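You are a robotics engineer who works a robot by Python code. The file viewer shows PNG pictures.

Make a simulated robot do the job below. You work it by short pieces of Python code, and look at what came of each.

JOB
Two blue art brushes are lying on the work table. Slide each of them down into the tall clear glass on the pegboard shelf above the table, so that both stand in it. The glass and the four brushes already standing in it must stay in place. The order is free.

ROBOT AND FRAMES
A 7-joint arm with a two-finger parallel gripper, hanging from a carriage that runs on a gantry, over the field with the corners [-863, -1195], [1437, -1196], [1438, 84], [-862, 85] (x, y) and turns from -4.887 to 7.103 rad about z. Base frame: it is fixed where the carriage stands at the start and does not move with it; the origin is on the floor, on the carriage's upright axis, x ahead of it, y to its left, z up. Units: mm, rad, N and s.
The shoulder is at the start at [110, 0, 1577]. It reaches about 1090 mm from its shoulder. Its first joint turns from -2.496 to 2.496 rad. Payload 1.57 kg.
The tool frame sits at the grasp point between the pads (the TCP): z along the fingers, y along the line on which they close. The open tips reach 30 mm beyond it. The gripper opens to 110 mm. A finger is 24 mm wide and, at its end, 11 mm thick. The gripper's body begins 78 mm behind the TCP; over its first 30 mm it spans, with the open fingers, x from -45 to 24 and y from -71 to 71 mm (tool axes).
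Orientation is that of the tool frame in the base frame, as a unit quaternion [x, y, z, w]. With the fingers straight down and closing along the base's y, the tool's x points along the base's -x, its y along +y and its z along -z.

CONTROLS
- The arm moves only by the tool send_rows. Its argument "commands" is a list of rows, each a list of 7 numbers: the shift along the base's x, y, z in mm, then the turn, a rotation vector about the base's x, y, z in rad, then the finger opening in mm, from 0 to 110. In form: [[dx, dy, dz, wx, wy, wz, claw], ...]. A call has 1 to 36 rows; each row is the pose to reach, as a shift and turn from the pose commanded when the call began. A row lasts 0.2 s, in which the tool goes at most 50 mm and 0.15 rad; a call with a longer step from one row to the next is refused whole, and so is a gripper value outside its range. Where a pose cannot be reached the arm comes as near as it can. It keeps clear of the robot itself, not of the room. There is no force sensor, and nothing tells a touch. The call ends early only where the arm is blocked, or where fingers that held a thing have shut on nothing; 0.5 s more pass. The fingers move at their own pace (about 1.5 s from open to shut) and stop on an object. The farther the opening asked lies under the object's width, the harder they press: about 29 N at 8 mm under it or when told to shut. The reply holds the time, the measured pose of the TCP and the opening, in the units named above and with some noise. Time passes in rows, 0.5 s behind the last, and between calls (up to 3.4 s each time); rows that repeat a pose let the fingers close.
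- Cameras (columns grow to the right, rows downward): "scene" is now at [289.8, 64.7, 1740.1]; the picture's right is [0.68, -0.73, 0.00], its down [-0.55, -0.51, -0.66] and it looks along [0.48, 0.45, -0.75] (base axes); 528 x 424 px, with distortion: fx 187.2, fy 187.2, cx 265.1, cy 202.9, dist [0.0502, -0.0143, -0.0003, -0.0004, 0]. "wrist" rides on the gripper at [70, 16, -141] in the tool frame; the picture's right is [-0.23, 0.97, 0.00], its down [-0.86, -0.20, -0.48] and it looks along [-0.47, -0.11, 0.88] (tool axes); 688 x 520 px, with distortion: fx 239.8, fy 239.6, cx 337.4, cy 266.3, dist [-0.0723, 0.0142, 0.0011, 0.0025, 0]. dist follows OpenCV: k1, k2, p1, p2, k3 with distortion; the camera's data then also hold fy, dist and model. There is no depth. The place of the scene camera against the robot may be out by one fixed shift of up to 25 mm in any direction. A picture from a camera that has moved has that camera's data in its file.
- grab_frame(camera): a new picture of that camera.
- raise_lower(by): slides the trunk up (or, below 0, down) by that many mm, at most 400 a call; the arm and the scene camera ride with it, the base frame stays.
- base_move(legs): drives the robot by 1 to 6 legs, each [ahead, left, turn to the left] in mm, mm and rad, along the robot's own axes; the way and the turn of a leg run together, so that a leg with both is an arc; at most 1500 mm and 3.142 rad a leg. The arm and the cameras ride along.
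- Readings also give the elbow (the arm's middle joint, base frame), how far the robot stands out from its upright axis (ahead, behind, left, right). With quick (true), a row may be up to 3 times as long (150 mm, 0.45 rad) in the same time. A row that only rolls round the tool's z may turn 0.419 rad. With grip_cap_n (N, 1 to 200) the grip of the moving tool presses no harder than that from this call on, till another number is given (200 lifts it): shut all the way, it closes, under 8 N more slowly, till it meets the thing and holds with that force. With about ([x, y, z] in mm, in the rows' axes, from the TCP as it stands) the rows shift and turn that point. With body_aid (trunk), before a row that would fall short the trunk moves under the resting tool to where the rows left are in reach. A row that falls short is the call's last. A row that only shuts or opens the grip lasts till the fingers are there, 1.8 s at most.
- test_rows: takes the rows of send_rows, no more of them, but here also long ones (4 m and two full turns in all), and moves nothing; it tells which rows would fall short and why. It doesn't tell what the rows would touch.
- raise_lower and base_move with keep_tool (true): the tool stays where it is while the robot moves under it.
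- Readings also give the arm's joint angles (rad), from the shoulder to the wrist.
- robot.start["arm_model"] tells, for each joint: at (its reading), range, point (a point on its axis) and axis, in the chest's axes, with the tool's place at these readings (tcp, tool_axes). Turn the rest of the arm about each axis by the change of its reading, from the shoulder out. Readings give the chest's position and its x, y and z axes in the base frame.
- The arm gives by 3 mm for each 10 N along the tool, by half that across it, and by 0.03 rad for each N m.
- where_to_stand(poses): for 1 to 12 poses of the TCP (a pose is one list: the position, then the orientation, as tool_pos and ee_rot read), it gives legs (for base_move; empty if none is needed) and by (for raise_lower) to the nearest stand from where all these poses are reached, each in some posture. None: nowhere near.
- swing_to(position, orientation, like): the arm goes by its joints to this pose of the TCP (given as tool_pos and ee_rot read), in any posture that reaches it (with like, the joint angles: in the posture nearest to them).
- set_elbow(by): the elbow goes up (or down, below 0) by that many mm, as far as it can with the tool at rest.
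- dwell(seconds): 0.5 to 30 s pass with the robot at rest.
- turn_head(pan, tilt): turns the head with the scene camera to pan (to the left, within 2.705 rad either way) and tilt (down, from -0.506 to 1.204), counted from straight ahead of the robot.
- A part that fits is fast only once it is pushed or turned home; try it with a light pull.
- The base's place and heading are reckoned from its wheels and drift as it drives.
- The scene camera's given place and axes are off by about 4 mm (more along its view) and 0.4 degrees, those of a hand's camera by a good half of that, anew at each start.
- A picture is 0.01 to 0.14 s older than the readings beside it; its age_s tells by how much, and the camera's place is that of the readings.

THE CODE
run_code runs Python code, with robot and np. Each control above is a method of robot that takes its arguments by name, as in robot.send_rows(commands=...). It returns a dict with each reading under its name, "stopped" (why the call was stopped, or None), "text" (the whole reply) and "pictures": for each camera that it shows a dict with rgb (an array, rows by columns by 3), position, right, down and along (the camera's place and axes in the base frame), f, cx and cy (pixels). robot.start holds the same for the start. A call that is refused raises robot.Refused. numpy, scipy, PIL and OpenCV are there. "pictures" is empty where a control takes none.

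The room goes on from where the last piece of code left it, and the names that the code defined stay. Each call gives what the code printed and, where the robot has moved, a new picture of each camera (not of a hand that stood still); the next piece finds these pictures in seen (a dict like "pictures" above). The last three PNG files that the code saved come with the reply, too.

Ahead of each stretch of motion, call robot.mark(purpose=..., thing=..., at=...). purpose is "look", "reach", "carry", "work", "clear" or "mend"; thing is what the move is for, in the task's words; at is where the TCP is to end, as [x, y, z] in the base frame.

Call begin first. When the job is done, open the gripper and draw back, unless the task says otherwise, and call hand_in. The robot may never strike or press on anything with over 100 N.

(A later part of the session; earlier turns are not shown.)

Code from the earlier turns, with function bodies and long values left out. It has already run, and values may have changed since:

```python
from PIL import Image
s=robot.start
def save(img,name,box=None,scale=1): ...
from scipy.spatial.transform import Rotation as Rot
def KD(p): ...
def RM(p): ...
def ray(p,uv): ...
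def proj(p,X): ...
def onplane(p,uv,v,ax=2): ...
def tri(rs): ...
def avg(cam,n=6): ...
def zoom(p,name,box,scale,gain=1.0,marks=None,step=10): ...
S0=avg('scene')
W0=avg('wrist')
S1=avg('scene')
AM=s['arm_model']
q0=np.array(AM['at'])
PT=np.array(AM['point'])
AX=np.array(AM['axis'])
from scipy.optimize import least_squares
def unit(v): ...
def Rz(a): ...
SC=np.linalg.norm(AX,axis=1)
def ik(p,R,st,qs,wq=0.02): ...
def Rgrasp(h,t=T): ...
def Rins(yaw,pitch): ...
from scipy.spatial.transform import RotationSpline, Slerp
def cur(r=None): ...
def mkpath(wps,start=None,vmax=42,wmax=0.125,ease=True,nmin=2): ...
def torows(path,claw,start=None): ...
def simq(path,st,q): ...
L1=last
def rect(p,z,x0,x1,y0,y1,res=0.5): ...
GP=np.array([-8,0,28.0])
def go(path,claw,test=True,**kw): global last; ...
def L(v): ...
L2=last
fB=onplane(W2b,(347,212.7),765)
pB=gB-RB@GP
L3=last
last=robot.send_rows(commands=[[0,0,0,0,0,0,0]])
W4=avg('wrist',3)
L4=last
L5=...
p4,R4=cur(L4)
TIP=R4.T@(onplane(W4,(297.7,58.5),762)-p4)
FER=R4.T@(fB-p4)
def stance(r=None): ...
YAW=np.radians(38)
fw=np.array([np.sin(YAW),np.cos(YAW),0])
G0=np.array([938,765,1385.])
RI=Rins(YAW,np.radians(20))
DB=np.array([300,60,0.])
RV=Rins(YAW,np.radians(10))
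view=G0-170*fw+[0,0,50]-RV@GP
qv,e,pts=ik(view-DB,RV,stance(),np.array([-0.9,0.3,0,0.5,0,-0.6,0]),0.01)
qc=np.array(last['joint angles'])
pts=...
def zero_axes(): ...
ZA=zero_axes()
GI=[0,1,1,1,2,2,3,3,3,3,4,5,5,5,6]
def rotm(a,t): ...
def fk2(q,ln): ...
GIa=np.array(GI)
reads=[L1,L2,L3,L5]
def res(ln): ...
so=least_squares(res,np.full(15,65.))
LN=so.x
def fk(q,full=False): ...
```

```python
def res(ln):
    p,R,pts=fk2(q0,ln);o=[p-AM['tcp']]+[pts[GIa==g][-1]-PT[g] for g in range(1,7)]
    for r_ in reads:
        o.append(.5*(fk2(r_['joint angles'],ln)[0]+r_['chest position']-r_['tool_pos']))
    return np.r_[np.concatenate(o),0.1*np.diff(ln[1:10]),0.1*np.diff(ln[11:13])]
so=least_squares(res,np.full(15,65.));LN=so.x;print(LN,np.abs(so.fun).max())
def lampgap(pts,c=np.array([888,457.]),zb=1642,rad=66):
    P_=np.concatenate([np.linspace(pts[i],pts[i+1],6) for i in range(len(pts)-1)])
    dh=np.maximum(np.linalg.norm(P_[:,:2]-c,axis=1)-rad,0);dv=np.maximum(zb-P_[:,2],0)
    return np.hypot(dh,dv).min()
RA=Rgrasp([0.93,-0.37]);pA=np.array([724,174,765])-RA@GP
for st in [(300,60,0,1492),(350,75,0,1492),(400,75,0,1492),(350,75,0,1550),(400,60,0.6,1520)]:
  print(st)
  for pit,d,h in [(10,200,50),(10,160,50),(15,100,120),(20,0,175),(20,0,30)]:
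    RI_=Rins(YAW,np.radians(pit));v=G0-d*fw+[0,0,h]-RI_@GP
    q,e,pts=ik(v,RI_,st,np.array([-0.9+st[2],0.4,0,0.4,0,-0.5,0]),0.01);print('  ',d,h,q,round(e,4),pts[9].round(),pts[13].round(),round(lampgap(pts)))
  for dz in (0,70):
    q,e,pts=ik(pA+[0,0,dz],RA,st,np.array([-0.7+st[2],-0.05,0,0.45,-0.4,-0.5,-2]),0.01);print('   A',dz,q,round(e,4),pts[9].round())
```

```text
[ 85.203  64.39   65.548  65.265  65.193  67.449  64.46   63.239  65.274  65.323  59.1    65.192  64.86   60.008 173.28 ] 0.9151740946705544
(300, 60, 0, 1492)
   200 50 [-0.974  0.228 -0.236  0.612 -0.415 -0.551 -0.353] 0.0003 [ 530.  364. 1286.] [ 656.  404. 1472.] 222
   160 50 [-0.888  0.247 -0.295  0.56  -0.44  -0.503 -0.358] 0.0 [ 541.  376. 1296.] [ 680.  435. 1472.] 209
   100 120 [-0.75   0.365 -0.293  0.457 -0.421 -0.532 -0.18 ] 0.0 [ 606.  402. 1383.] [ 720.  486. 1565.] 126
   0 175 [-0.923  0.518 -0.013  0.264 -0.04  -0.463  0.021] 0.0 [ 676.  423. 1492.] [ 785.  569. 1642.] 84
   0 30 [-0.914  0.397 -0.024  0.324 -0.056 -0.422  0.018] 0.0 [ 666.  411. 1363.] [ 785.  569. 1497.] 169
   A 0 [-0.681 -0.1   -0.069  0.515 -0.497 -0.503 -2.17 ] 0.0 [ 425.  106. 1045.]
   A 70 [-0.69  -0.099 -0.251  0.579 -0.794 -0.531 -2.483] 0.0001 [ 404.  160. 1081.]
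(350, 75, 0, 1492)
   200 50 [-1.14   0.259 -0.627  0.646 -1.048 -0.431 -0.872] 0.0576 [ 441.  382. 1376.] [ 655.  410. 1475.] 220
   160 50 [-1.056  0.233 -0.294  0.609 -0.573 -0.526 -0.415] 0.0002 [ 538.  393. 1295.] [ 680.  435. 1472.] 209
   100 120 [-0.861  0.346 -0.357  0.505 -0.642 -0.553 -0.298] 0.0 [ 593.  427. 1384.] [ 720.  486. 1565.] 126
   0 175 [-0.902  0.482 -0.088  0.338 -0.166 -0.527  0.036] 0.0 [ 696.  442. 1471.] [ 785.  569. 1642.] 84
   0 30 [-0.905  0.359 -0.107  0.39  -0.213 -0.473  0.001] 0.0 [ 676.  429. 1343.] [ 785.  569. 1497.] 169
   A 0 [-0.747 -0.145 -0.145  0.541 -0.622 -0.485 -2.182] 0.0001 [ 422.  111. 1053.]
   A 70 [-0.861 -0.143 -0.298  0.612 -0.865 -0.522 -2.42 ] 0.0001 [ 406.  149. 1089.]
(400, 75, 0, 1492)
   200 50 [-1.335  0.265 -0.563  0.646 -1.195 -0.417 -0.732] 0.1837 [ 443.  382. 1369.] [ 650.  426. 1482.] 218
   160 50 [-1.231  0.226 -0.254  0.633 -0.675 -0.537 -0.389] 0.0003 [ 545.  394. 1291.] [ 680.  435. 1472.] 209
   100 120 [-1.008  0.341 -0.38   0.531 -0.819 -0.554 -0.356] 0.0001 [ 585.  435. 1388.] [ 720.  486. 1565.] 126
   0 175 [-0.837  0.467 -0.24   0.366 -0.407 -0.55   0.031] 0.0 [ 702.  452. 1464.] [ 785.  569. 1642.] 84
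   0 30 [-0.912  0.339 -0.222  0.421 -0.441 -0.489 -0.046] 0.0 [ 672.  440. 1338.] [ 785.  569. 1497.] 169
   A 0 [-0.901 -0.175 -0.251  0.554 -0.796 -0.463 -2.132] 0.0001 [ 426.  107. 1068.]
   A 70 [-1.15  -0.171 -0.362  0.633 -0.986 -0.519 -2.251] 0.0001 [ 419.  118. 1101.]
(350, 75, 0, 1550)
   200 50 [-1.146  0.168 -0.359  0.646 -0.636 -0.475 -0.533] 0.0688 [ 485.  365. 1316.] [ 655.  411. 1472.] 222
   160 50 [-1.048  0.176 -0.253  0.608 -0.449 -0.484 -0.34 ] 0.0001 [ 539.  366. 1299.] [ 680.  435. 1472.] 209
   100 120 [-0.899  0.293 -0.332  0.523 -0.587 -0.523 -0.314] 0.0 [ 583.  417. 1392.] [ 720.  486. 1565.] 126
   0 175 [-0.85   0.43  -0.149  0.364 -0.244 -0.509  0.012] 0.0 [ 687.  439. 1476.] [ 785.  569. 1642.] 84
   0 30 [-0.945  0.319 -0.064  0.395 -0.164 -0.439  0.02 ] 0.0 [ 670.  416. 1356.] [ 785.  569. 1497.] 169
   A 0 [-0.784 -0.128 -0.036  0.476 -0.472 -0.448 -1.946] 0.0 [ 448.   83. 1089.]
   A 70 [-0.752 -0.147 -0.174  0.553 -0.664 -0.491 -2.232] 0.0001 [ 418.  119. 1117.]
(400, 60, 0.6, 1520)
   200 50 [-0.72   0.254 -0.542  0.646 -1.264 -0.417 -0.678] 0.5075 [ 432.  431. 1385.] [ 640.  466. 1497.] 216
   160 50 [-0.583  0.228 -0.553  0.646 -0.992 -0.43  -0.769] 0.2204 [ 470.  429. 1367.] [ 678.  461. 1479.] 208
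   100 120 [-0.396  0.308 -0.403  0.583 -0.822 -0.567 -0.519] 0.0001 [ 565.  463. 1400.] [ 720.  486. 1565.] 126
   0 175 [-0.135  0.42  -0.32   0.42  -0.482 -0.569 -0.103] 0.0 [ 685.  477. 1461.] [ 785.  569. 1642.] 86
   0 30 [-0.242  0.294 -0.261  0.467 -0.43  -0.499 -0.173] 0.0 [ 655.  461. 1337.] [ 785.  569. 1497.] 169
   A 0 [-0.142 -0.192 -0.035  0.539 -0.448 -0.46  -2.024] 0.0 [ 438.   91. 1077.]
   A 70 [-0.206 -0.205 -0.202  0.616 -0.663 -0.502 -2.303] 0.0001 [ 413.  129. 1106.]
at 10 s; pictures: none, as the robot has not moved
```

```python
YAW=np.radians(42);fw=np.array([np.sin(YAW),np.cos(YAW),0])
RV=Rins(YAW,np.radians(12));view=G0-160*fw+[0,0,70]-RV@GP
qv,e,pts=ik(view-DB,RV,stance(),np.array([-0.9,0.3,0,0.5,0,-0.6,0]),0.01);print(qv,e)
def fkw(q,st=None):
    st=st or stance();B=Rz(st[2]);c=np.array([st[0],st[1],st[3]]);p,R,pts=fk(q,True);return B@p+c,B@R,pts@B.T+c
qc=np.array(last['joint angles'])
wps=[]
for a,dz in [(0.2,50),(0.4,55),(0.6,35),(0.8,10)]:
    p,R,pts=fkw(qc+(qv-qc)*a);wps.append((p+[0,0,dz],R))
wps.append((view-DB,RV))
path=mkpath(wps,vmax=47,wmax=0.14)
for (p,R),(q,e,pts) in zip(path,simq(path,stance(),qc)): print(p.round(),'tip',(p+R@TIP).round(),q.round(2),round(e,3),pts[9].round())
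print(robot.test_rows(commands=torows(path,0))['text'])
```

```text
[-0.952  0.28  -0.322  0.545 -0.653 -0.507 -0.323] 4.353874774725497e-05
[514. 138. 871.] tip [545. 297. 842.] [-0.31  0.01  0.38  0.46  1.1  -0.49  2.27] 0.0 [ 299.  -93. 1113.]
[526. 157. 888.] tip [545. 317. 859.] [-0.33  0.02  0.37  0.47  1.07 -0.5   2.22] 0.0 [ 308.  -82. 1117.]
[539. 180. 909.] tip [545. 342. 880.] [-0.36  0.03  0.37  0.48  1.06 -0.5   2.16] 0.0 [ 320.  -70. 1124.]
[552. 204. 931.] tip [543. 365. 901.] [-0.4   0.04  0.37  0.48  1.04 -0.49  2.09] 0.0 [ 332.  -58. 1132.]
[564. 228. 953.] tip [541. 387. 920.] [-0.44  0.05  0.38  0.49  1.03 -0.49  2.02] 0.0 [ 343.  -45. 1140.]
[574. 253. 975.] tip [538. 409. 938.] [-0.47  0.06  0.38  0.49  1.01 -0.49  1.95] 0.0 [ 354.  -31. 1148.]
[583. 278. 998.] tip [537. 429. 955.] [-0.51  0.07  0.38  0.49  0.98 -0.49  1.88] 0.0 [ 364.  -15. 1156.]
[ 592.  304. 1021.] tip [537. 450. 971.] [-0.56  0.09  0.38  0.49  0.95 -0.49  1.8 ] 0.0 [ 373.    2. 1164.]
[ 601.  330. 1045.] tip [538. 471. 987.] [-0.61  0.1   0.37  0.49  0.91 -0.48  1.72] 0.0 [ 381.   21. 1172.]
[ 608.  357. 1069.] tip [ 540.  490. 1001.] [-0.65  0.11  0.37  0.49  0.87 -0.48  1.63] 0.0 [ 387.   40. 1180.]
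[ 612.  383. 1094.] tip [ 542.  509. 1017.] [-0.7   0.13  0.37  0.49  0.82 -0.48  1.55] 0.0 [ 391.   59. 1188.]
[ 612.  407. 1120.] tip [ 542.  527. 1033.] [-0.74  0.14  0.36  0.5   0.78 -0.47  1.47] 0.0 [ 393.   77. 1196.]
[ 612.  432. 1148.] tip [ 544.  545. 1050.] [-0.78  0.15  0.36  0.5   0.72 -0.47  1.39] 0.0 [ 394.   97. 1205.]
[ 610.  457. 1177.] tip [ 547.  562. 1068.] [-0.83  0.16  0.36  0.5   0.67 -0.47  1.3 ] 0.0 [ 394.  117. 1214.]
[ 609.  479. 1206.] tip [ 552.  578. 1088.] [-0.87  0.17  0.35  0.5   0.62 -0.47  1.2 ] 0.0 [ 393.  137. 1223.]
[ 606.  499. 1237.] tip [ 560.  592. 1110.] [-0.91  0.19  0.35  0.5   0.56 -0.47  1.1 ] 0.0 [ 392.  155. 1233.]
[ 599.  518. 1269.] tip [ 565.  604. 1134.] [-0.95  0.2   0.35  0.5   0.51 -0.47  1.01] 0.0 [ 388.  173. 1244.]
[ 588.  535. 1303.] tip [ 566.  616. 1161.] [-1.    0.21  0.35  0.51  0.45 -0.48  0.91] 0.0 [ 383.  191. 1255.]
[ 574.  548. 1337.] tip [ 567.  622. 1191.] [-1.04  0.22  0.35  0.51  0.41 -0.49  0.82] 0.0 [ 377.  207. 1268.]
[ 558.  556. 1372.] tip [ 567.  622. 1223.] [-1.07  0.24  0.35  0.52  0.38 -0.5   0.71] 0.0 [ 372.  219. 1284.]
[ 539.  561. 1409.] tip [ 564.  620. 1257.] [-1.1   0.25  0.36  0.54  0.36 -0.52  0.61] 0.0 [ 366.  232. 1303.]
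[ 521.  564. 1438.] tip [ 559.  616. 1287.] [-1.13  0.27  0.37  0.55  0.36 -0.54  0.52] 0.0 [ 361.  241. 1320.]
[ 511.  565. 1453.] tip [ 556.  614. 1303.] [-1.14  0.27  0.38  0.55  0.36 -0.55  0.48] 0.0 [ 358.  245. 1329.]
every row is in reach
at 10 s; pictures: scene, wrist
```

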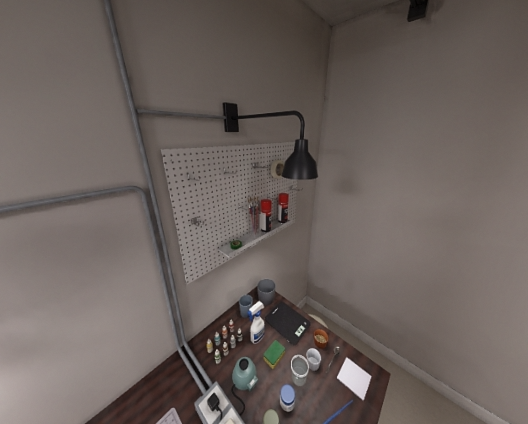

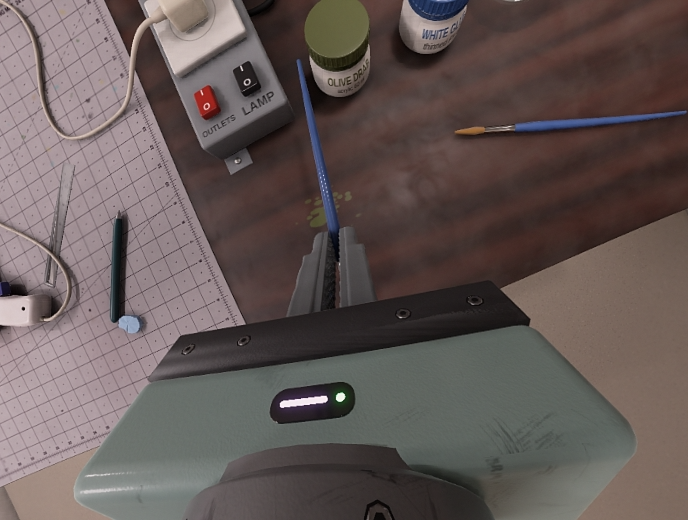

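```python
robot.mark(purpose="carry",thing="near blue art brush",at=L(view-DB))
go(path,0,test=False)
W6=avg('wrist');S6=avg('scene');L6=last
Image.fromarray(W6['rgb'][::-1,::-1]).resize((1376,1040),Image.BICUBIC).save('a.png')
```

```text
stopped None t 15.3 [509.8, 565.2, 1450.8] [-0.315, 0.709, 0.258, 0.577] w 7.0 q [-1.194, 0.267, 0.517, 0.545, 0.538, -0.524, 0.627] elbow [370.2, 220.4, 1346.9] chest [-0.6, -0.6, 1490.6]
err [-1.7    0.693 -2.196] [ 0.006 -0.002  0.   ]
at 15 s; pictures: scene, wrist, a.png
```

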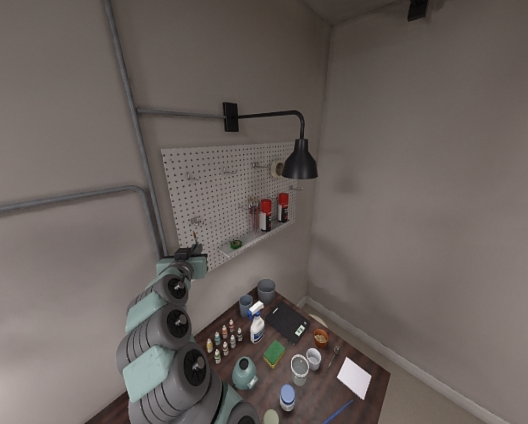

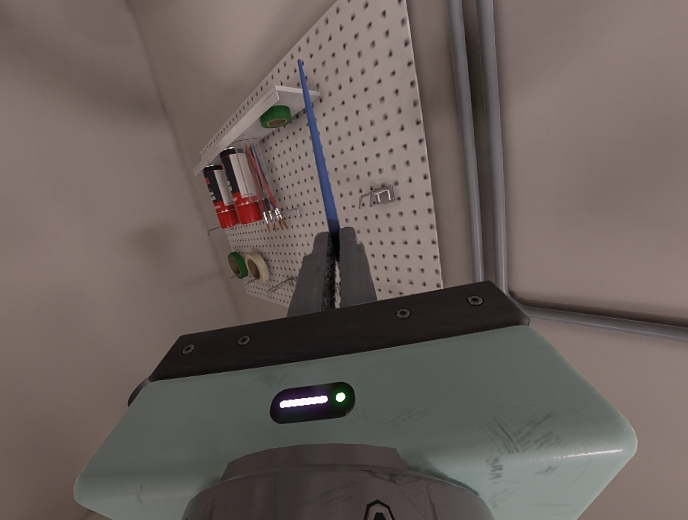

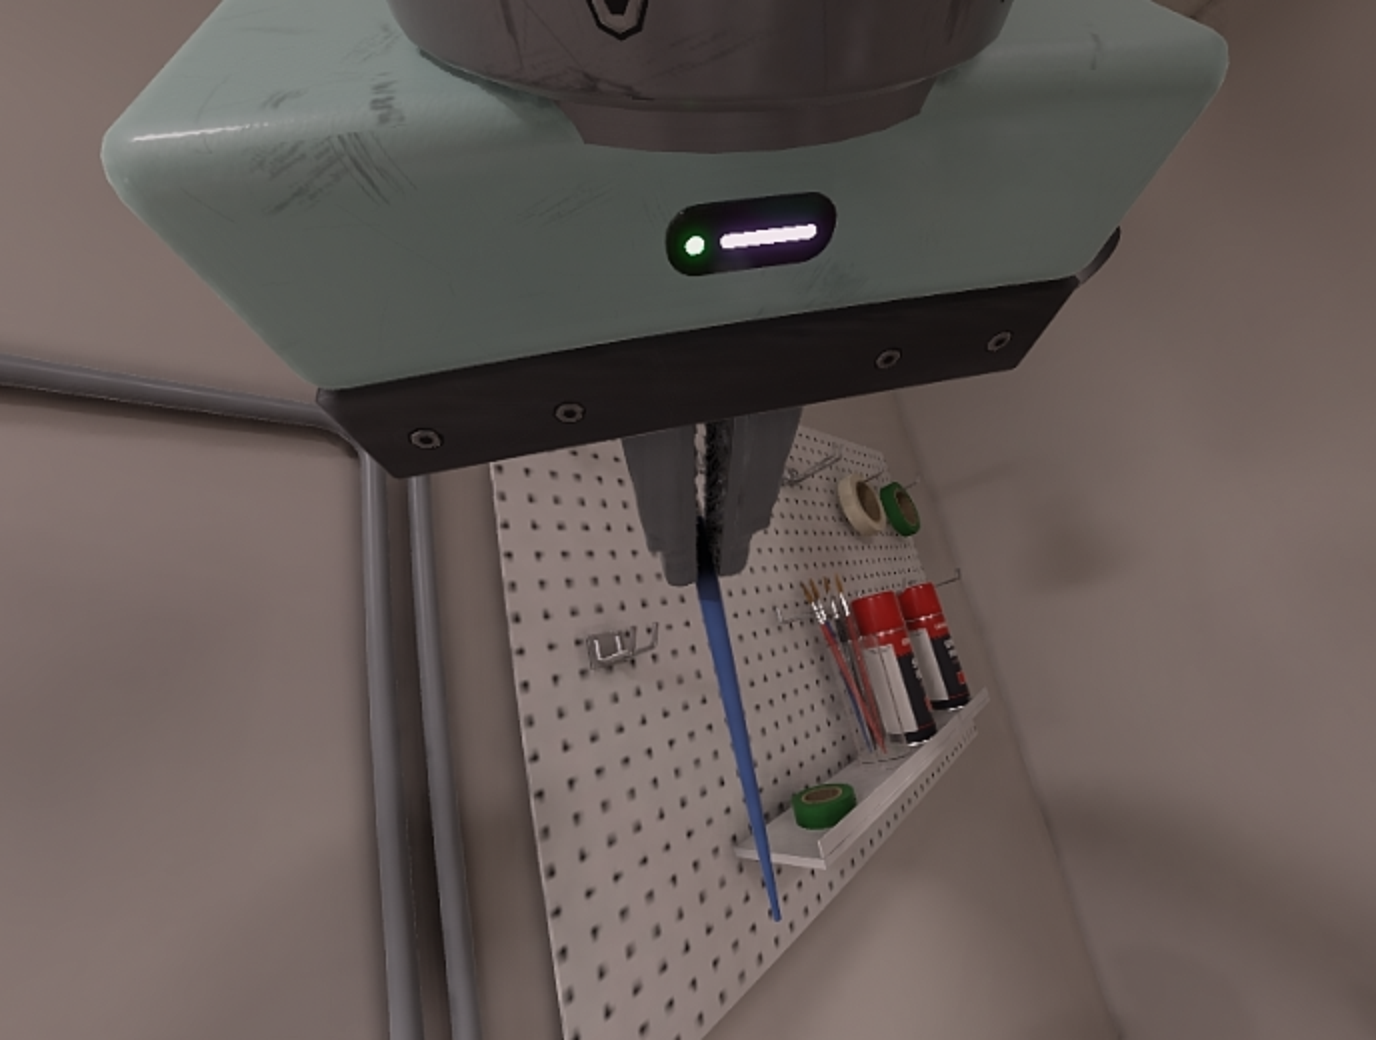

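```python
def sh(p,o): q=dict(p);q['position']=np.array(p['position'])+o;return q
pc,Rc=cur()
known=[(S0,(295.0,268.7),[663.5,198,765.5]),(S0,(304.0,263.8),[719,175.7,765.5]),(S0,(267.8,283.6),[513.5,249.6,762]),(S0,(291.3,314.0),[488.6,87,765]),(S0,(329.0,250.8),onplane(W0,(543.8,244.3),762))]
pts=fkw(last['joint angles'])[2]
SO=np.array([-18,-7,0.])
top=pc+Rc@(FER+unit(FER-TIP)*60)
zoom(S6,'a.png',(100,190,320,424),4,1.5,marks=proj(sh(S6,SO),list(pts[5:])+[pc,top]),step=20)
zoom(W6,'b.png',(185,75,330,245),6,1.5)
for p_,uv,X in known:
    o,d=ray(p_,uv);e=np.array(X)-o;print(e-d*(e@d),d)
print('shelf corner',tri([ray(sh(S1,SO),(228,257)),ray(W6,(276,86))]))
print('tape',tri([ray(sh(S1,SO),(236,242.5)),ray(W6,(277,122))]))
```

```text
[-14.961 -14.198  -8.184] [ 0.369  0.14  -0.919]
[-13.091 -17.381  -8.301] [ 0.413  0.12  -0.903]
[-14.688 -17.544  -7.265] [ 0.234  0.198 -0.952]
[-15.608 -15.907  -4.072] [ 0.215  0.038 -0.976]
[-14.102 -15.366  -9.853] [ 0.526  0.062 -0.848]
shelf corner (array([ 729.501,  723.651, 1229.289]), [3.9909627925594817, 3.990962792559622])
tape (array([ 820.934,  774.85 , 1246.802]), [3.5226743807461025, 3.5226743807459924])
at 15 s; pictures: a.png, b.png
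```

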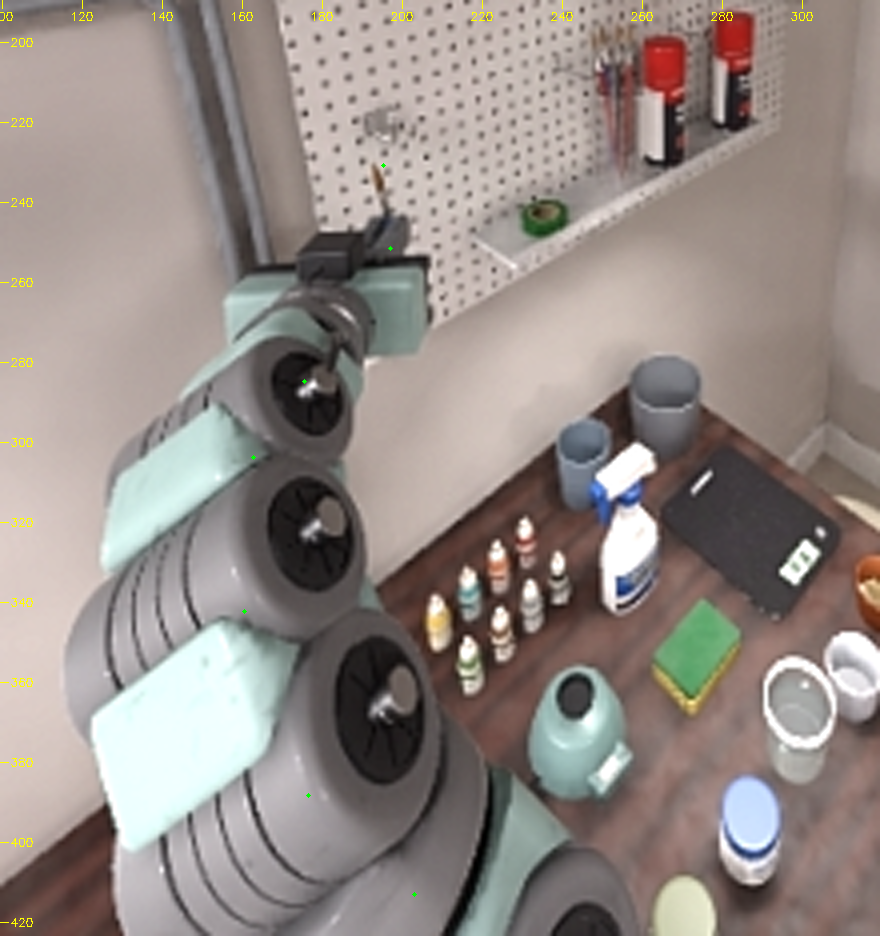

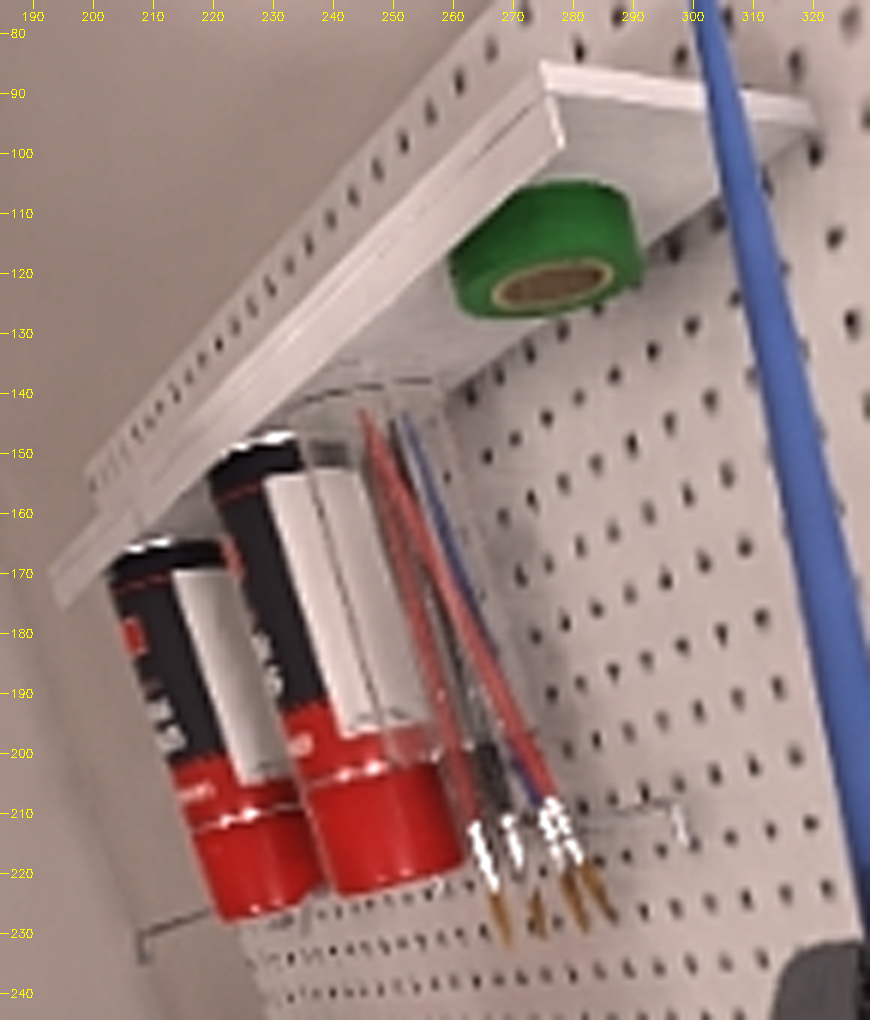

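```python
robot.mark(purpose="carry",thing="near blue art brush",at=L(view))
last=robot.base_move(legs=[[300,60,0]])
print(last['text'])
W7=avg('wrist',8);S7=avg('scene');L7=last
Image.fromarray(W7['rgb'][::-1,::-1]).resize((1376,1040),Image.BICUBIC).save('a.png')
zoom(S7,'b.png',(100,100,400,424),3,1.4,step=20)
```

```text
clock: 17.4
tool_pos: [810.2, 626.9, 1451.1]
ee_rot: [-0.315, 0.709, 0.258, 0.576]
gripper_width: 7.0
joint angles: [-1.192, 0.267, 0.517, 0.545, 0.538, -0.524, 0.628]
elbow: [669.2, 284.0, 1346.9]
trunk travel left (down, up): [-509.0, 86.0]
robot x, y, heading: [298.2, 59.3, 0.002]
stands out: [543.0, 140.0, 599.0, 100.0]
chest position: [301.0, 60.7, 1491.8]
chest axes: [[1.0, 0.0026, 0.0], [-0.0026, 1.0, 0.0], [0.0, 0.0, 1.0]]
head pan, tilt: [0.747, 0.353]
at 17 s; pictures: scene, wrist, a.png, b.png
```

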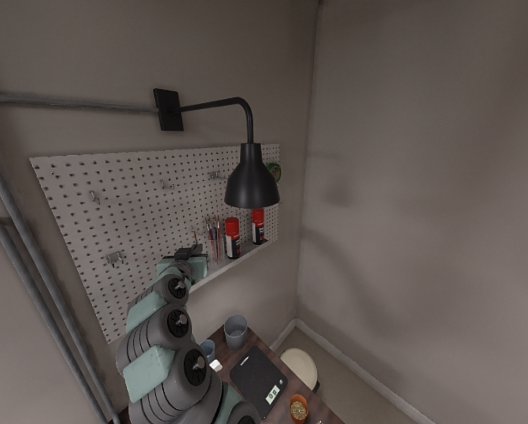

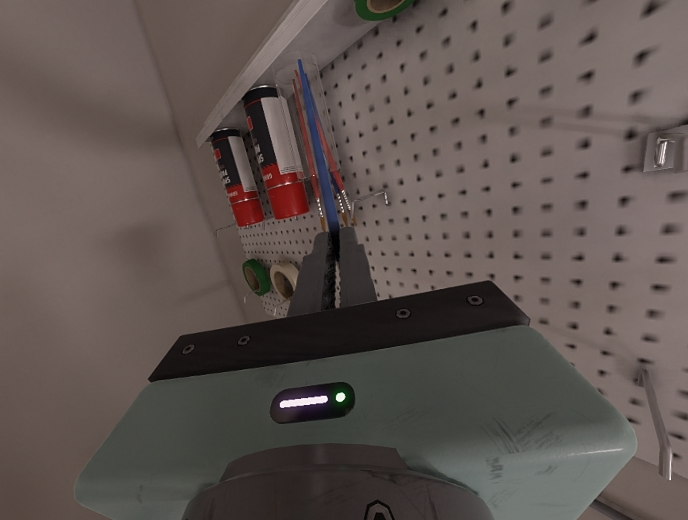

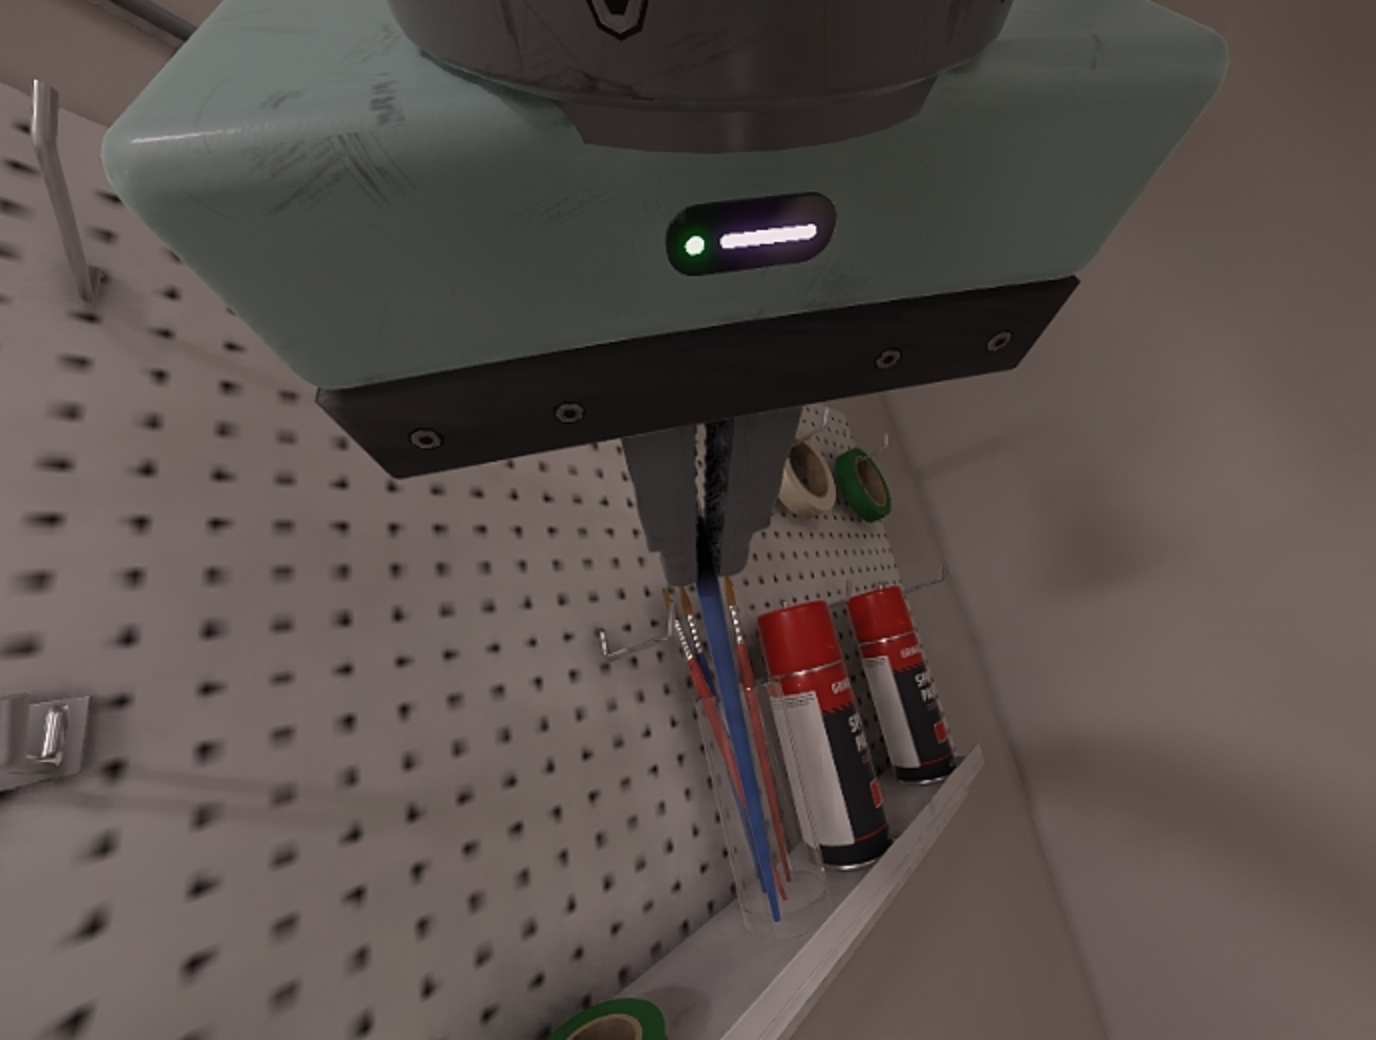

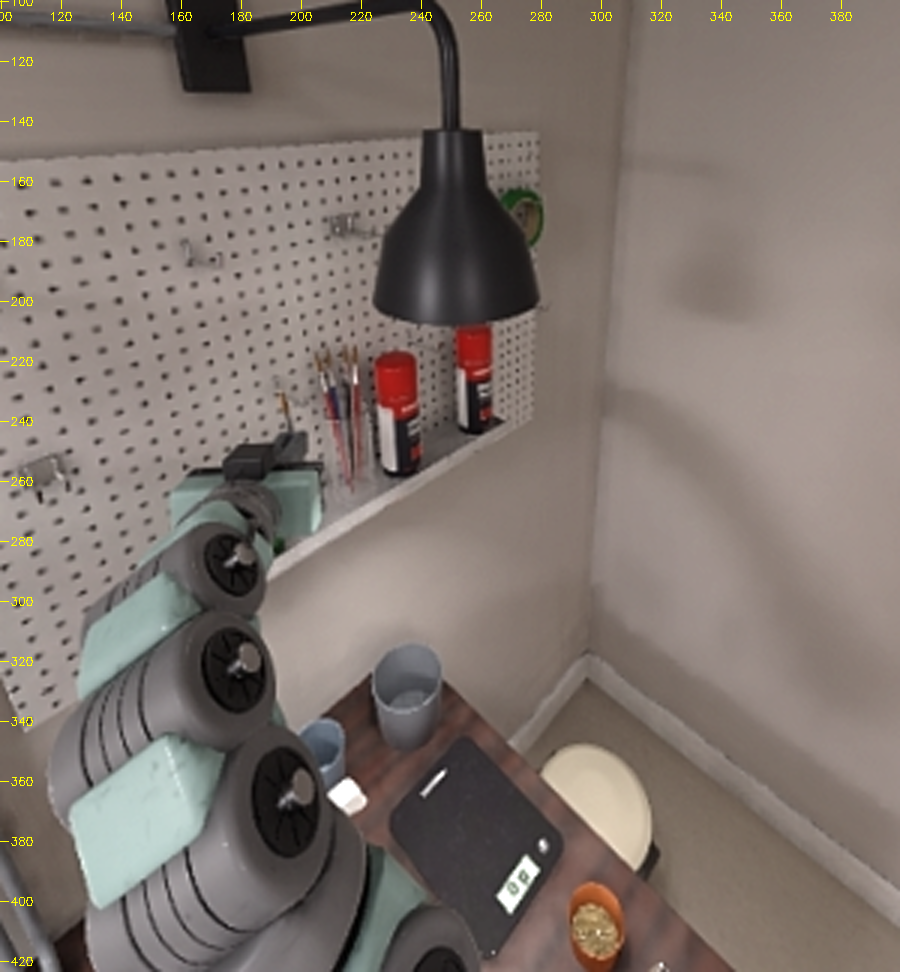

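```python
zoom(W7,'a.png',(250,40,400,240),6,2.0)
zoom(W6,'b.png',(220,125,310,240),10,1.6)
zoom(S7,'c.png',(150,160,290,280),8,1.6)
```

```text
at 17 s; pictures: a.png, b.png, c.png
```

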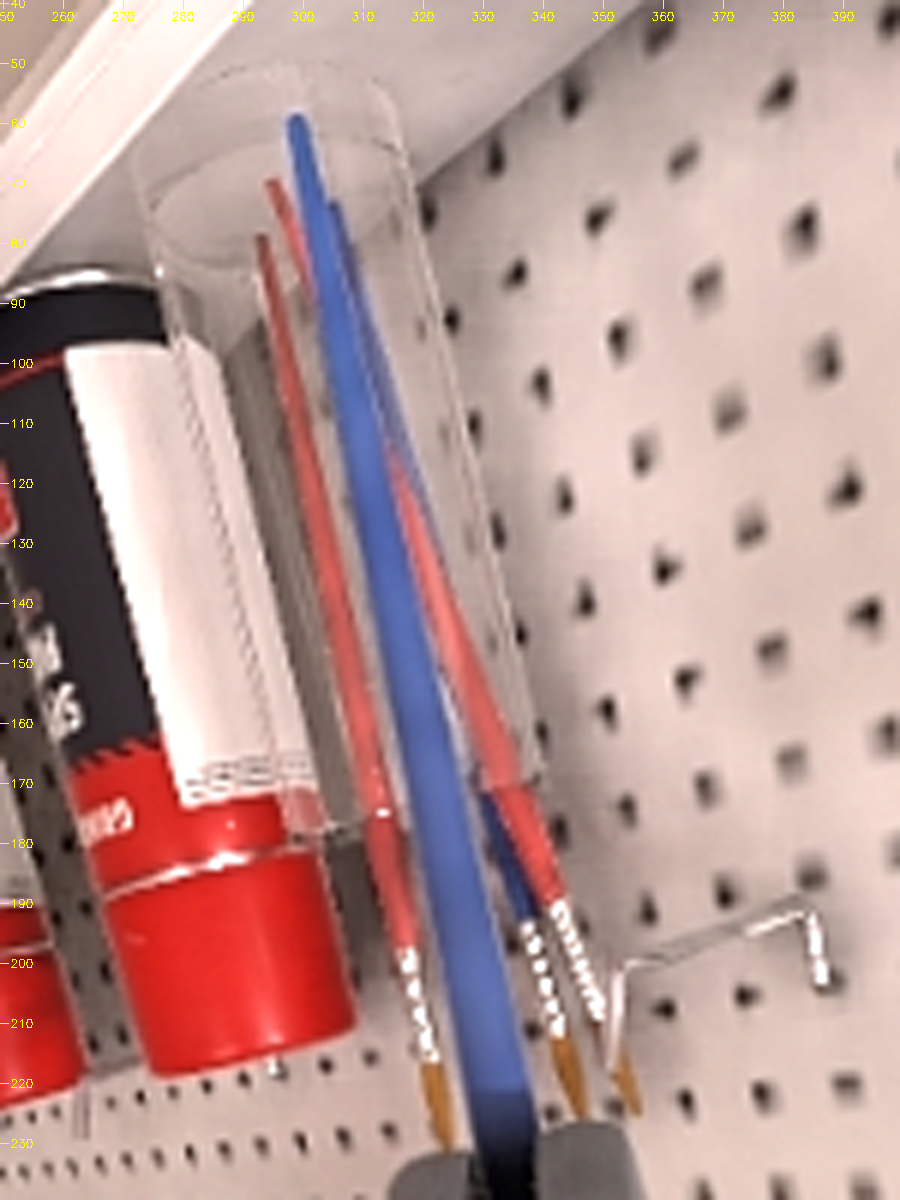

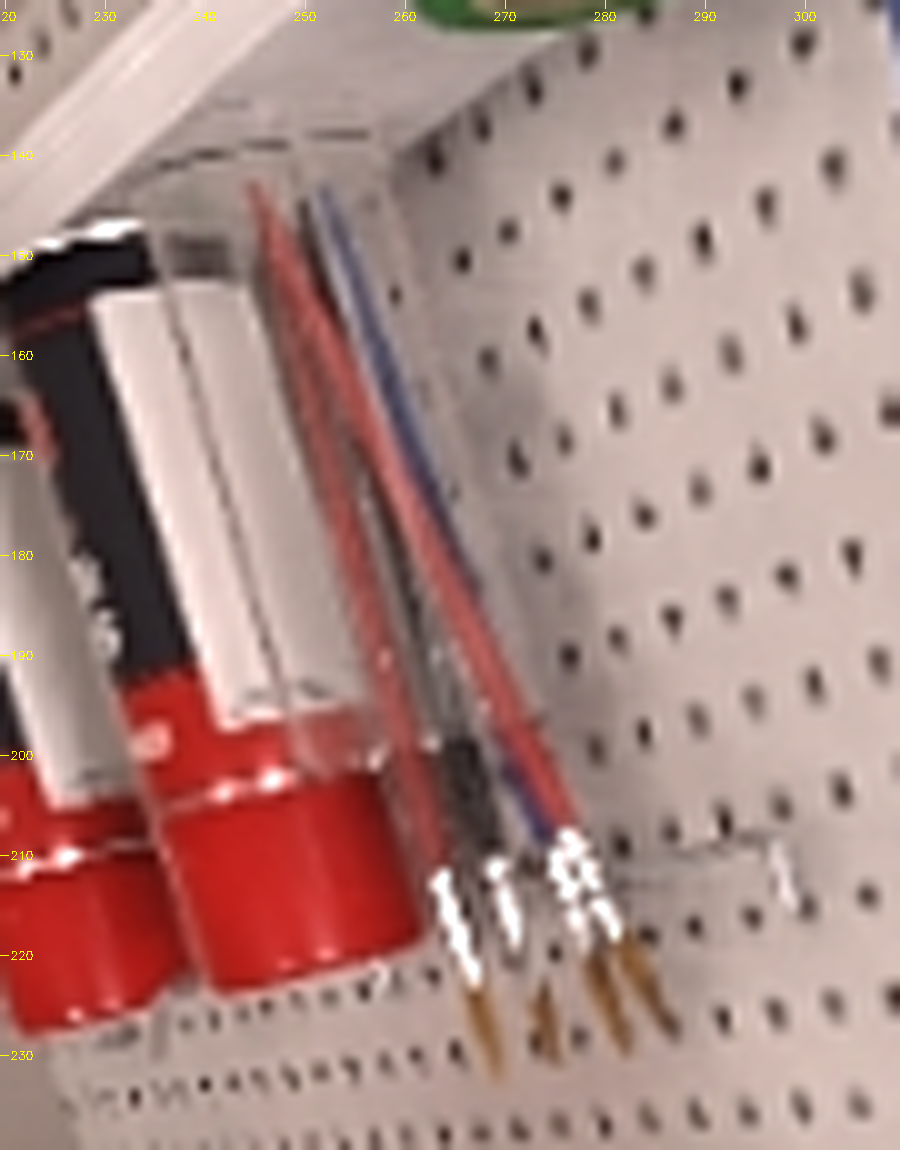

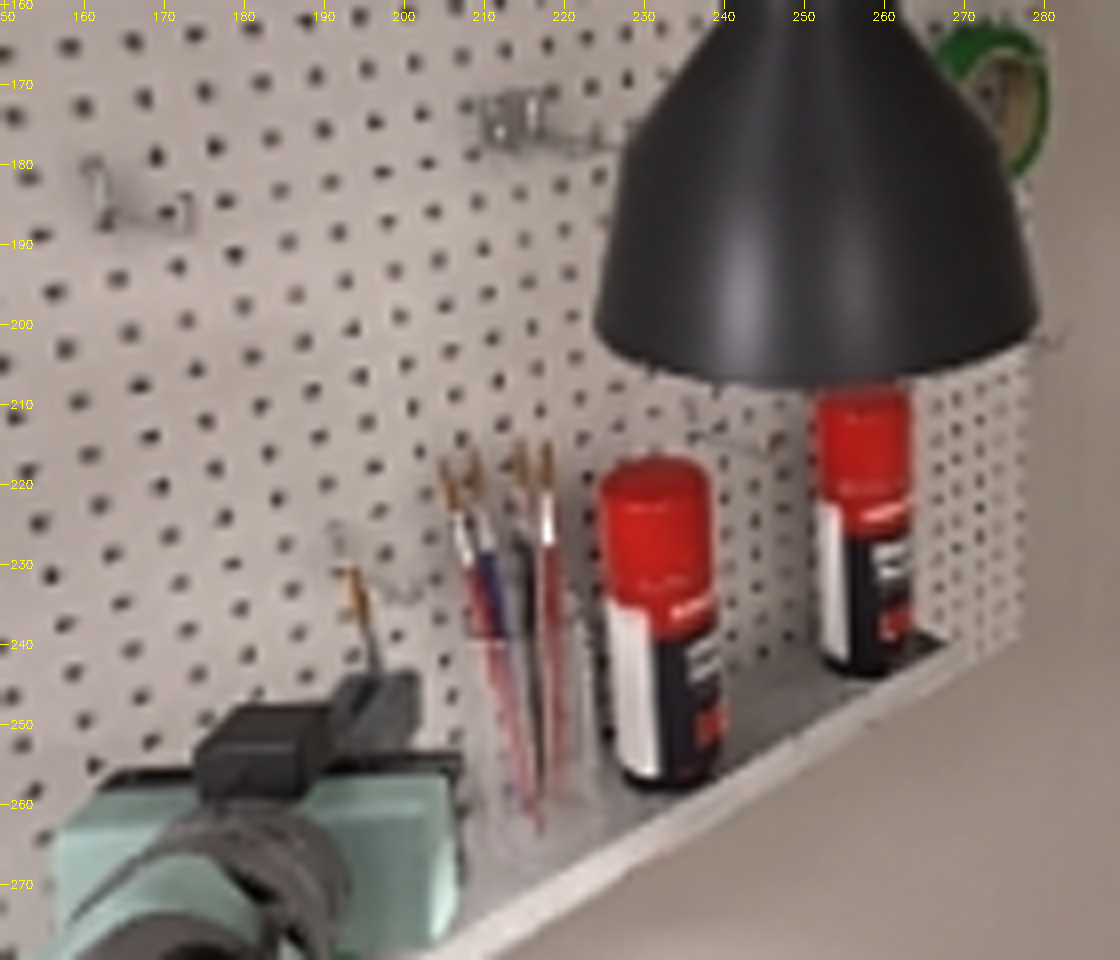

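```python
SO=np.array([-15,-15,-5.])
F={'red1 tip':((286.8,228),(356,225.3),(204.8,216.5)),'red1 fer':((276.2,207.3),(342,189.7),(208.3,230)),'red1 end':((244.6,142.3),(294.7,69),(217.3,264)),
'blue tip':((282.3,230),(346.3,226),(208.7,215.5)),'blue fer':((274.6,209),(337.2,193),(210,228.5)),'blue end':((251.8,143),(305,72.8),None),
'red2 tip':((269.3,232.5),(324.5,231.5),(217.8,214.3)),'red2 fer':((263.4,211.3),(316.8,197.4),(218.2,227.5)),'red2 end':((245,147.5),(293,78.5),None),
'black tip':((275.2,231),None,(214.5,214.5)),'black fer':((268.3,210.3),None,(215.3,227.5)),
'hook base':((297,208),(384,190.3),None),'hook knee':((277.5,214),(353,200.5),None),'cantop':((251.2,221.5),(292,215),(231.2,219.5))}
X={}
for k,(a,b,c) in F.items():
    rs=[ray(p_,u) for p_,u in ((W6,a),(W7,b)) if u]
    o1=tri(rs) if len(rs)>1 else None
    o2=tri(rs+[ray(sh(S7,SO),c)]) if c else None
    X[k]=(o1 or o2)[0]
    print(k,o1 and (o1[0].round(1),np.round(o1[1],1)),o2 and (o2[0].round(1),np.round(o2[1],1)))
edges=[(W7,(276,84.5),-1),(W7,(279.5,98),-1),(W7,(291,150),-1),(W7,(296.8,176),-1),(W7,(318.5,72),1),(W7,(328.5,117),1),(W7,(339.8,169),1),(W6,(236.5,155),-1),(W6,(246,188),-1),(W6,(259,144),1),(W6,(273.7,196),1)]
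def fe(x):
    o=[]
    for p_,uv,sg in edges:
        c,d=ray(p_,uv);n=unit([-d[1],d[0]]);o.append((c[:2]-x[:2])@n-sg*x[2])
    return o
so=least_squares(fe,[940,770,30]);print(so.x,so.fun)
GC=so.x[:2];GR=so.x[2]
def zat(p_,uv,c):
    o,d=ray(p_,uv);return o[2]+d[2]*((c-o[:2])@d[:2])/(d[:2]@d[:2])
print('rim',zat(W7,(297.5,179),GC),zat(W7,(339.8,169.5),GC),zat(W6,(250,202),GC),zat(W6,(273.7,196),GC),'floor',zat(W7,(296,73),GC))
print('lamp',tri([ray(sh(S1,SO),(299.7,176.3)),ray(sh(S7,SO),(251.7,199.5))]),tri([ray(sh(S1,SO),(301,139)),ray(sh(S7,SO),(250.3,143))]))
LC=tri([ray(sh(S1,SO),(299.7,176.3)),ray(sh(S7,SO),(251.7,199.5))])[0]
for uv in [(223.8,200),(279.5,199)]:
    o,d=ray(sh(S7,SO),uv);print(np.linalg.norm(np.cross(LC-o,d)))
print('hook up',[onplane(sh(S7,SO),uv,815,1) for uv in [(162,187),(213,176)]])
```

```text
red1 tip (array([ 952. ,  810.6, 1460.9]), array([0.4, 0.4])) (array([ 950.4,  809. , 1460.4]), array([0.6, 0.5, 0.5]))
red1 fer (array([ 952.9,  797.3, 1402.7]), array([0.5, 0.5])) (array([ 950.7,  794.8, 1402.1]), array([1. , 1.1, 1.6]))
red1 end (array([ 960.6,  766.8, 1238.4]), array([0.5, 0.5])) (array([ 959.7,  765.2, 1238. ]), array([0.7, 1.7, 2.4]))
blue tip (array([ 970.2,  807. , 1461.9]), array([1.8, 1.8])) (array([ 966.3,  803.9, 1461.3]), array([2. , 1.8, 0.3]))
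blue fer (array([ 965.9,  799.1, 1405.7]), array([0.4, 0.4])) (array([ 960. ,  794.3, 1405.4]), array([1.1, 1.2, 0.8]))
blue end (array([ 962.2,  785.5, 1239.9]), array([0., 0.])) None
red2 tip (array([ 995.4,  780.4, 1461.3]), array([0.7, 0.7])) (array([ 998. ,  782.5, 1462. ]), array([0.9, 0.9, 0.9]))
red2 fer (array([ 994.1,  780.8, 1404.5]), array([0.7, 0.7])) (array([ 989.9,  777.8, 1404.3]), array([0.8, 1. , 0.6]))
red2 end (array([ 967.2,  766.8, 1247.7]), array([0.5, 0.5])) None
black tip None (array([ 988.1,  794.4, 1461.8]), array([0.5, 0.5]))
black fer None (array([ 981.7,  788.2, 1403.9]), array([0.9, 0.9]))
hook base (array([ 894.5,  818.5, 1416.8]), array([0.7, 0.7])) None
hook knee (array([ 913.6,  772.1, 1419.7]), array([1.1, 1.1])) None
cantop (array([1050.3,  764.7, 1422.9]), array([0.5, 0.5])) (array([1054. ,  767. , 1423.2]), array([0.8, 0.5, 0.3]))
[966.564 772.455  30.064] [ 1.017  1.182 -0.972 -2.131  0.094  0.28   0.226  0.884  0.033 -0.57  -0.019]
rim 1374.1146461375795 1375.1962269451335 1374.2725161168632 1373.5356034986014 floor 1240.0430883952104
lamp (array([ 876.333,  434.003, 1643.613]), [0.44709017981789256, 0.447090179818285]) (array([ 887.261,  445.675, 1770.667]), [0.7190483407990697, 0.7190483407990208])
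64.370389627461
65.33138321944942
hook up [array([ 812.325,  815.   , 1615.242]), array([1012.162,  815.   , 1623.074])]
at 17 s; pictures: none, as the robot has not moved
```

```python
print('upper hook',tri([ray(W7,(668,449)),ray(sh(S7,SO),(173,188))]),tri([ray(W7,(641,368)),ray(sh(S7,SO),(162.5,187))]))
print('ends',[onplane(W7,uv,1239) for uv in [(294.7,69),(305,72.8),(293,78.5)]])
C=np.array([965.5,771.5,1374.]);UP=np.array([0,0,1.])
def bpose(tip,axis,yaw,TIP_=None,FER_=None):
    # pose of the TCP that puts the handle end at tip with the brush pointing up along axis
    TIP_=TIP if TIP_ is None else TIP_;FER_=FER if FER_ is None else FER_
    a=unit(FER_-TIP_);b=unit(np.array([0,0,1.])-a*a[2]);Mt=np.array([a,b,np.cross(a,b)]).T
    A=unit(axis);f=np.array([np.sin(yaw),np.cos(yaw),0]);B=unit(f-A*(A@f));Mw=np.array([A,B,np.cross(A,B)]).T
    R=Mw@Mt.T;return np.array(tip)-R@TIP_,R
def dirv(deg): return np.array([np.cos(np.radians(deg)),np.sin(np.radians(deg)),0])
def lean(v,deg): return unit(UP+np.tan(np.radians(deg))*unit(v))
def epose(E,d,ax,yaw): return bpose(E-ax*d/ax[2],ax,yaw)
YAW=np.radians(46);fw=np.array([np.sin(YAW),np.cos(YAW),0]);u1=dirv(-70)
E=C+14*u1
stop1=bpose(E-35*fw+22*UP,lean(-fw,17),YAW)
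def report(path,every=1):
    for (p,R),(q,e,pts) in list(zip(path,simq(path,stance(),last['joint angles'])))[::every]:
        cs=[p+R@[-25,y,-80] for y in (-78,78)];cl=max(cs,key=lambda a:a[1])
        print(p.round(),'tip',(p+R@TIP).round(),q.round(2),round(e,3),'lamp',round(lampgap(pts,np.array([880,440.]))),'corner',cl.round())
p0,R0=cur()
wps=[stop1,epose(E,-8,lean(-fw,16),YAW),epose(E,30,lean(-fw*3+u1,13),YAW),epose(C+17*u1,75,lean(-fw+u1,8),YAW),epose(C+19*u1,131,lean(u1,5),YAW)]
report(mkpath(wps,vmax=25))
```

```text
upper hook (array([ 721.243,  675.643, 1613.059]), [77.5626837125947, 77.5626837125948]) (array([ 720.418,  736.922, 1604.675]), [73.40110752892784, 73.40110752892778])
ends [array([ 960.206,  766.812, 1239.   ]), array([ 963.618,  786.909, 1239.   ]), array([ 981.021,  778.635, 1239.   ])]
[ 814.  628. 1460.] tip [ 859.  678. 1310.] [-1.15  0.28  0.39  0.55  0.37 -0.55  0.49] 0.0 lamp 193 corner [ 707.  626. 1501.]
[ 821.  632. 1477.] tip [ 867.  682. 1328.] [-1.17  0.3   0.37  0.54  0.34 -0.55  0.44] 0.0 lamp 178 corner [ 714.  631. 1517.]
[ 832.  638. 1497.] tip [ 879.  689. 1349.] [-1.19  0.32  0.36  0.52  0.31 -0.55  0.39] 0.0 lamp 160 corner [ 724.  637. 1537.]
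[ 844.  646. 1516.] tip [ 893.  698. 1368.] [-1.21  0.34  0.35  0.49  0.25 -0.54  0.34] 0.0 lamp 145 corner [ 737.  647. 1555.]
[ 859.  657. 1531.] tip [ 910.  709. 1383.] [-1.24  0.36  0.33  0.46  0.19 -0.52  0.28] 0.0 lamp 133 corner [ 752.  659. 1569.]
[ 876.  670. 1540.] tip [ 928.  722. 1393.] [-1.25  0.38  0.3   0.43  0.11 -0.5   0.22] 0.0 lamp 125 corner [ 769.  673. 1578.]
[ 895.  685. 1543.] tip [ 948.  736. 1396.] [-1.24  0.4   0.27  0.4   0.05 -0.47  0.17] 0.0 lamp 121 corner [ 787.  689. 1580.]
[ 910.  702. 1536.] tip [ 963.  751. 1388.] [-1.22  0.41  0.23  0.37  0.   -0.44  0.14] 0.0 lamp 123 corner [ 802.  706. 1573.]
[ 925.  711. 1520.] tip [ 972.  760. 1371.] [-1.19  0.42  0.2   0.35 -0.01 -0.43  0.15] 0.0 lamp 124 corner [ 818.  715. 1562.]
[ 934.  714. 1499.] tip [ 974.  764. 1347.] [-1.16  0.42  0.18  0.33  0.   -0.42  0.17] 0.0 lamp 127 corner [ 830.  718. 1546.]
[ 943.  720. 1477.] tip [ 974.  766. 1323.] [-1.13  0.42  0.17  0.32  0.01 -0.42  0.18] 0.0 lamp 132 corner [ 841.  725. 1530.]
[ 949.  725. 1455.] tip [ 974.  766. 1298.] [-1.11  0.43  0.15  0.3   0.   -0.42  0.17] 0.0 lamp 139 corner [ 850.  732. 1511.]
[ 952.  729. 1432.] tip [ 972.  765. 1273.] [-1.1   0.43  0.14  0.29 -0.   -0.42  0.17] 0.0 lamp 150 corner [ 854.  737. 1491.]
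[ 953.  731. 1413.] tip [ 970.  765. 1253.] [-1.08  0.42  0.13  0.29 -0.   -0.42  0.17] 0.0 lamp 160 corner [ 856.  740. 1474.]
[ 953.  732. 1403.] tip [ 968.  764. 1243.] [-1.07  0.42  0.12  0.28 -0.01 -0.42  0.17] 0.0 lamp 165 corner [ 857.  741. 1465.]
at 17 s; pictures: none, as the robot has not moved
```

```python
print('upper hook knee',onplane(sh(S7,SO),(173,188),812,0))
p0,R0=cur()
mid=(p0*0.45+stop1[0]*0.55+[-8,-8,10],Slerp([0,1],Rot.from_matrix([R0,stop1[1]]))(0.55).as_matrix())
robot.mark(purpose="carry",thing="near blue art brush",at=L(stop1[0]))
go(mkpath([mid,stop1],vmax=28),0)
W8=avg('wrist',8);S8=avg('scene');L8=last
def circ(c,r,n=24): return [np.array(c)+r*dirv(a) for a in np.linspace(0,360,n,endpoint=False)]
zoom(W8,'a.png',(230,0,400,140),7,2.0)
zoom(W8,'b.png',(230,0,400,140),7,2.0,marks=proj(W8,circ(C,30)))
zoom(S8,'c.png',(100,130,300,330),5,1.5,step=20)
```

```text
upper hook knee [ 812.     720.545 1630.019]
7 rows; every row is in reach
stopped None t 19.3 [891.9, 682.3, 1540.9] [-0.284, 0.707, 0.243, 0.601] w 7.0 q [-1.485, 0.391, 0.492, 0.361, 0.274, -0.436, 0.229] elbow [641.3, 378.6, 1408.3] chest [301.6, 61.4, 1493.7]
err [-0.283 -0.643 -1.887] [ 0.001  0.001 -0.002]
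at 19 s; pictures: scene, wrist, a.png, b.png, c.png
```

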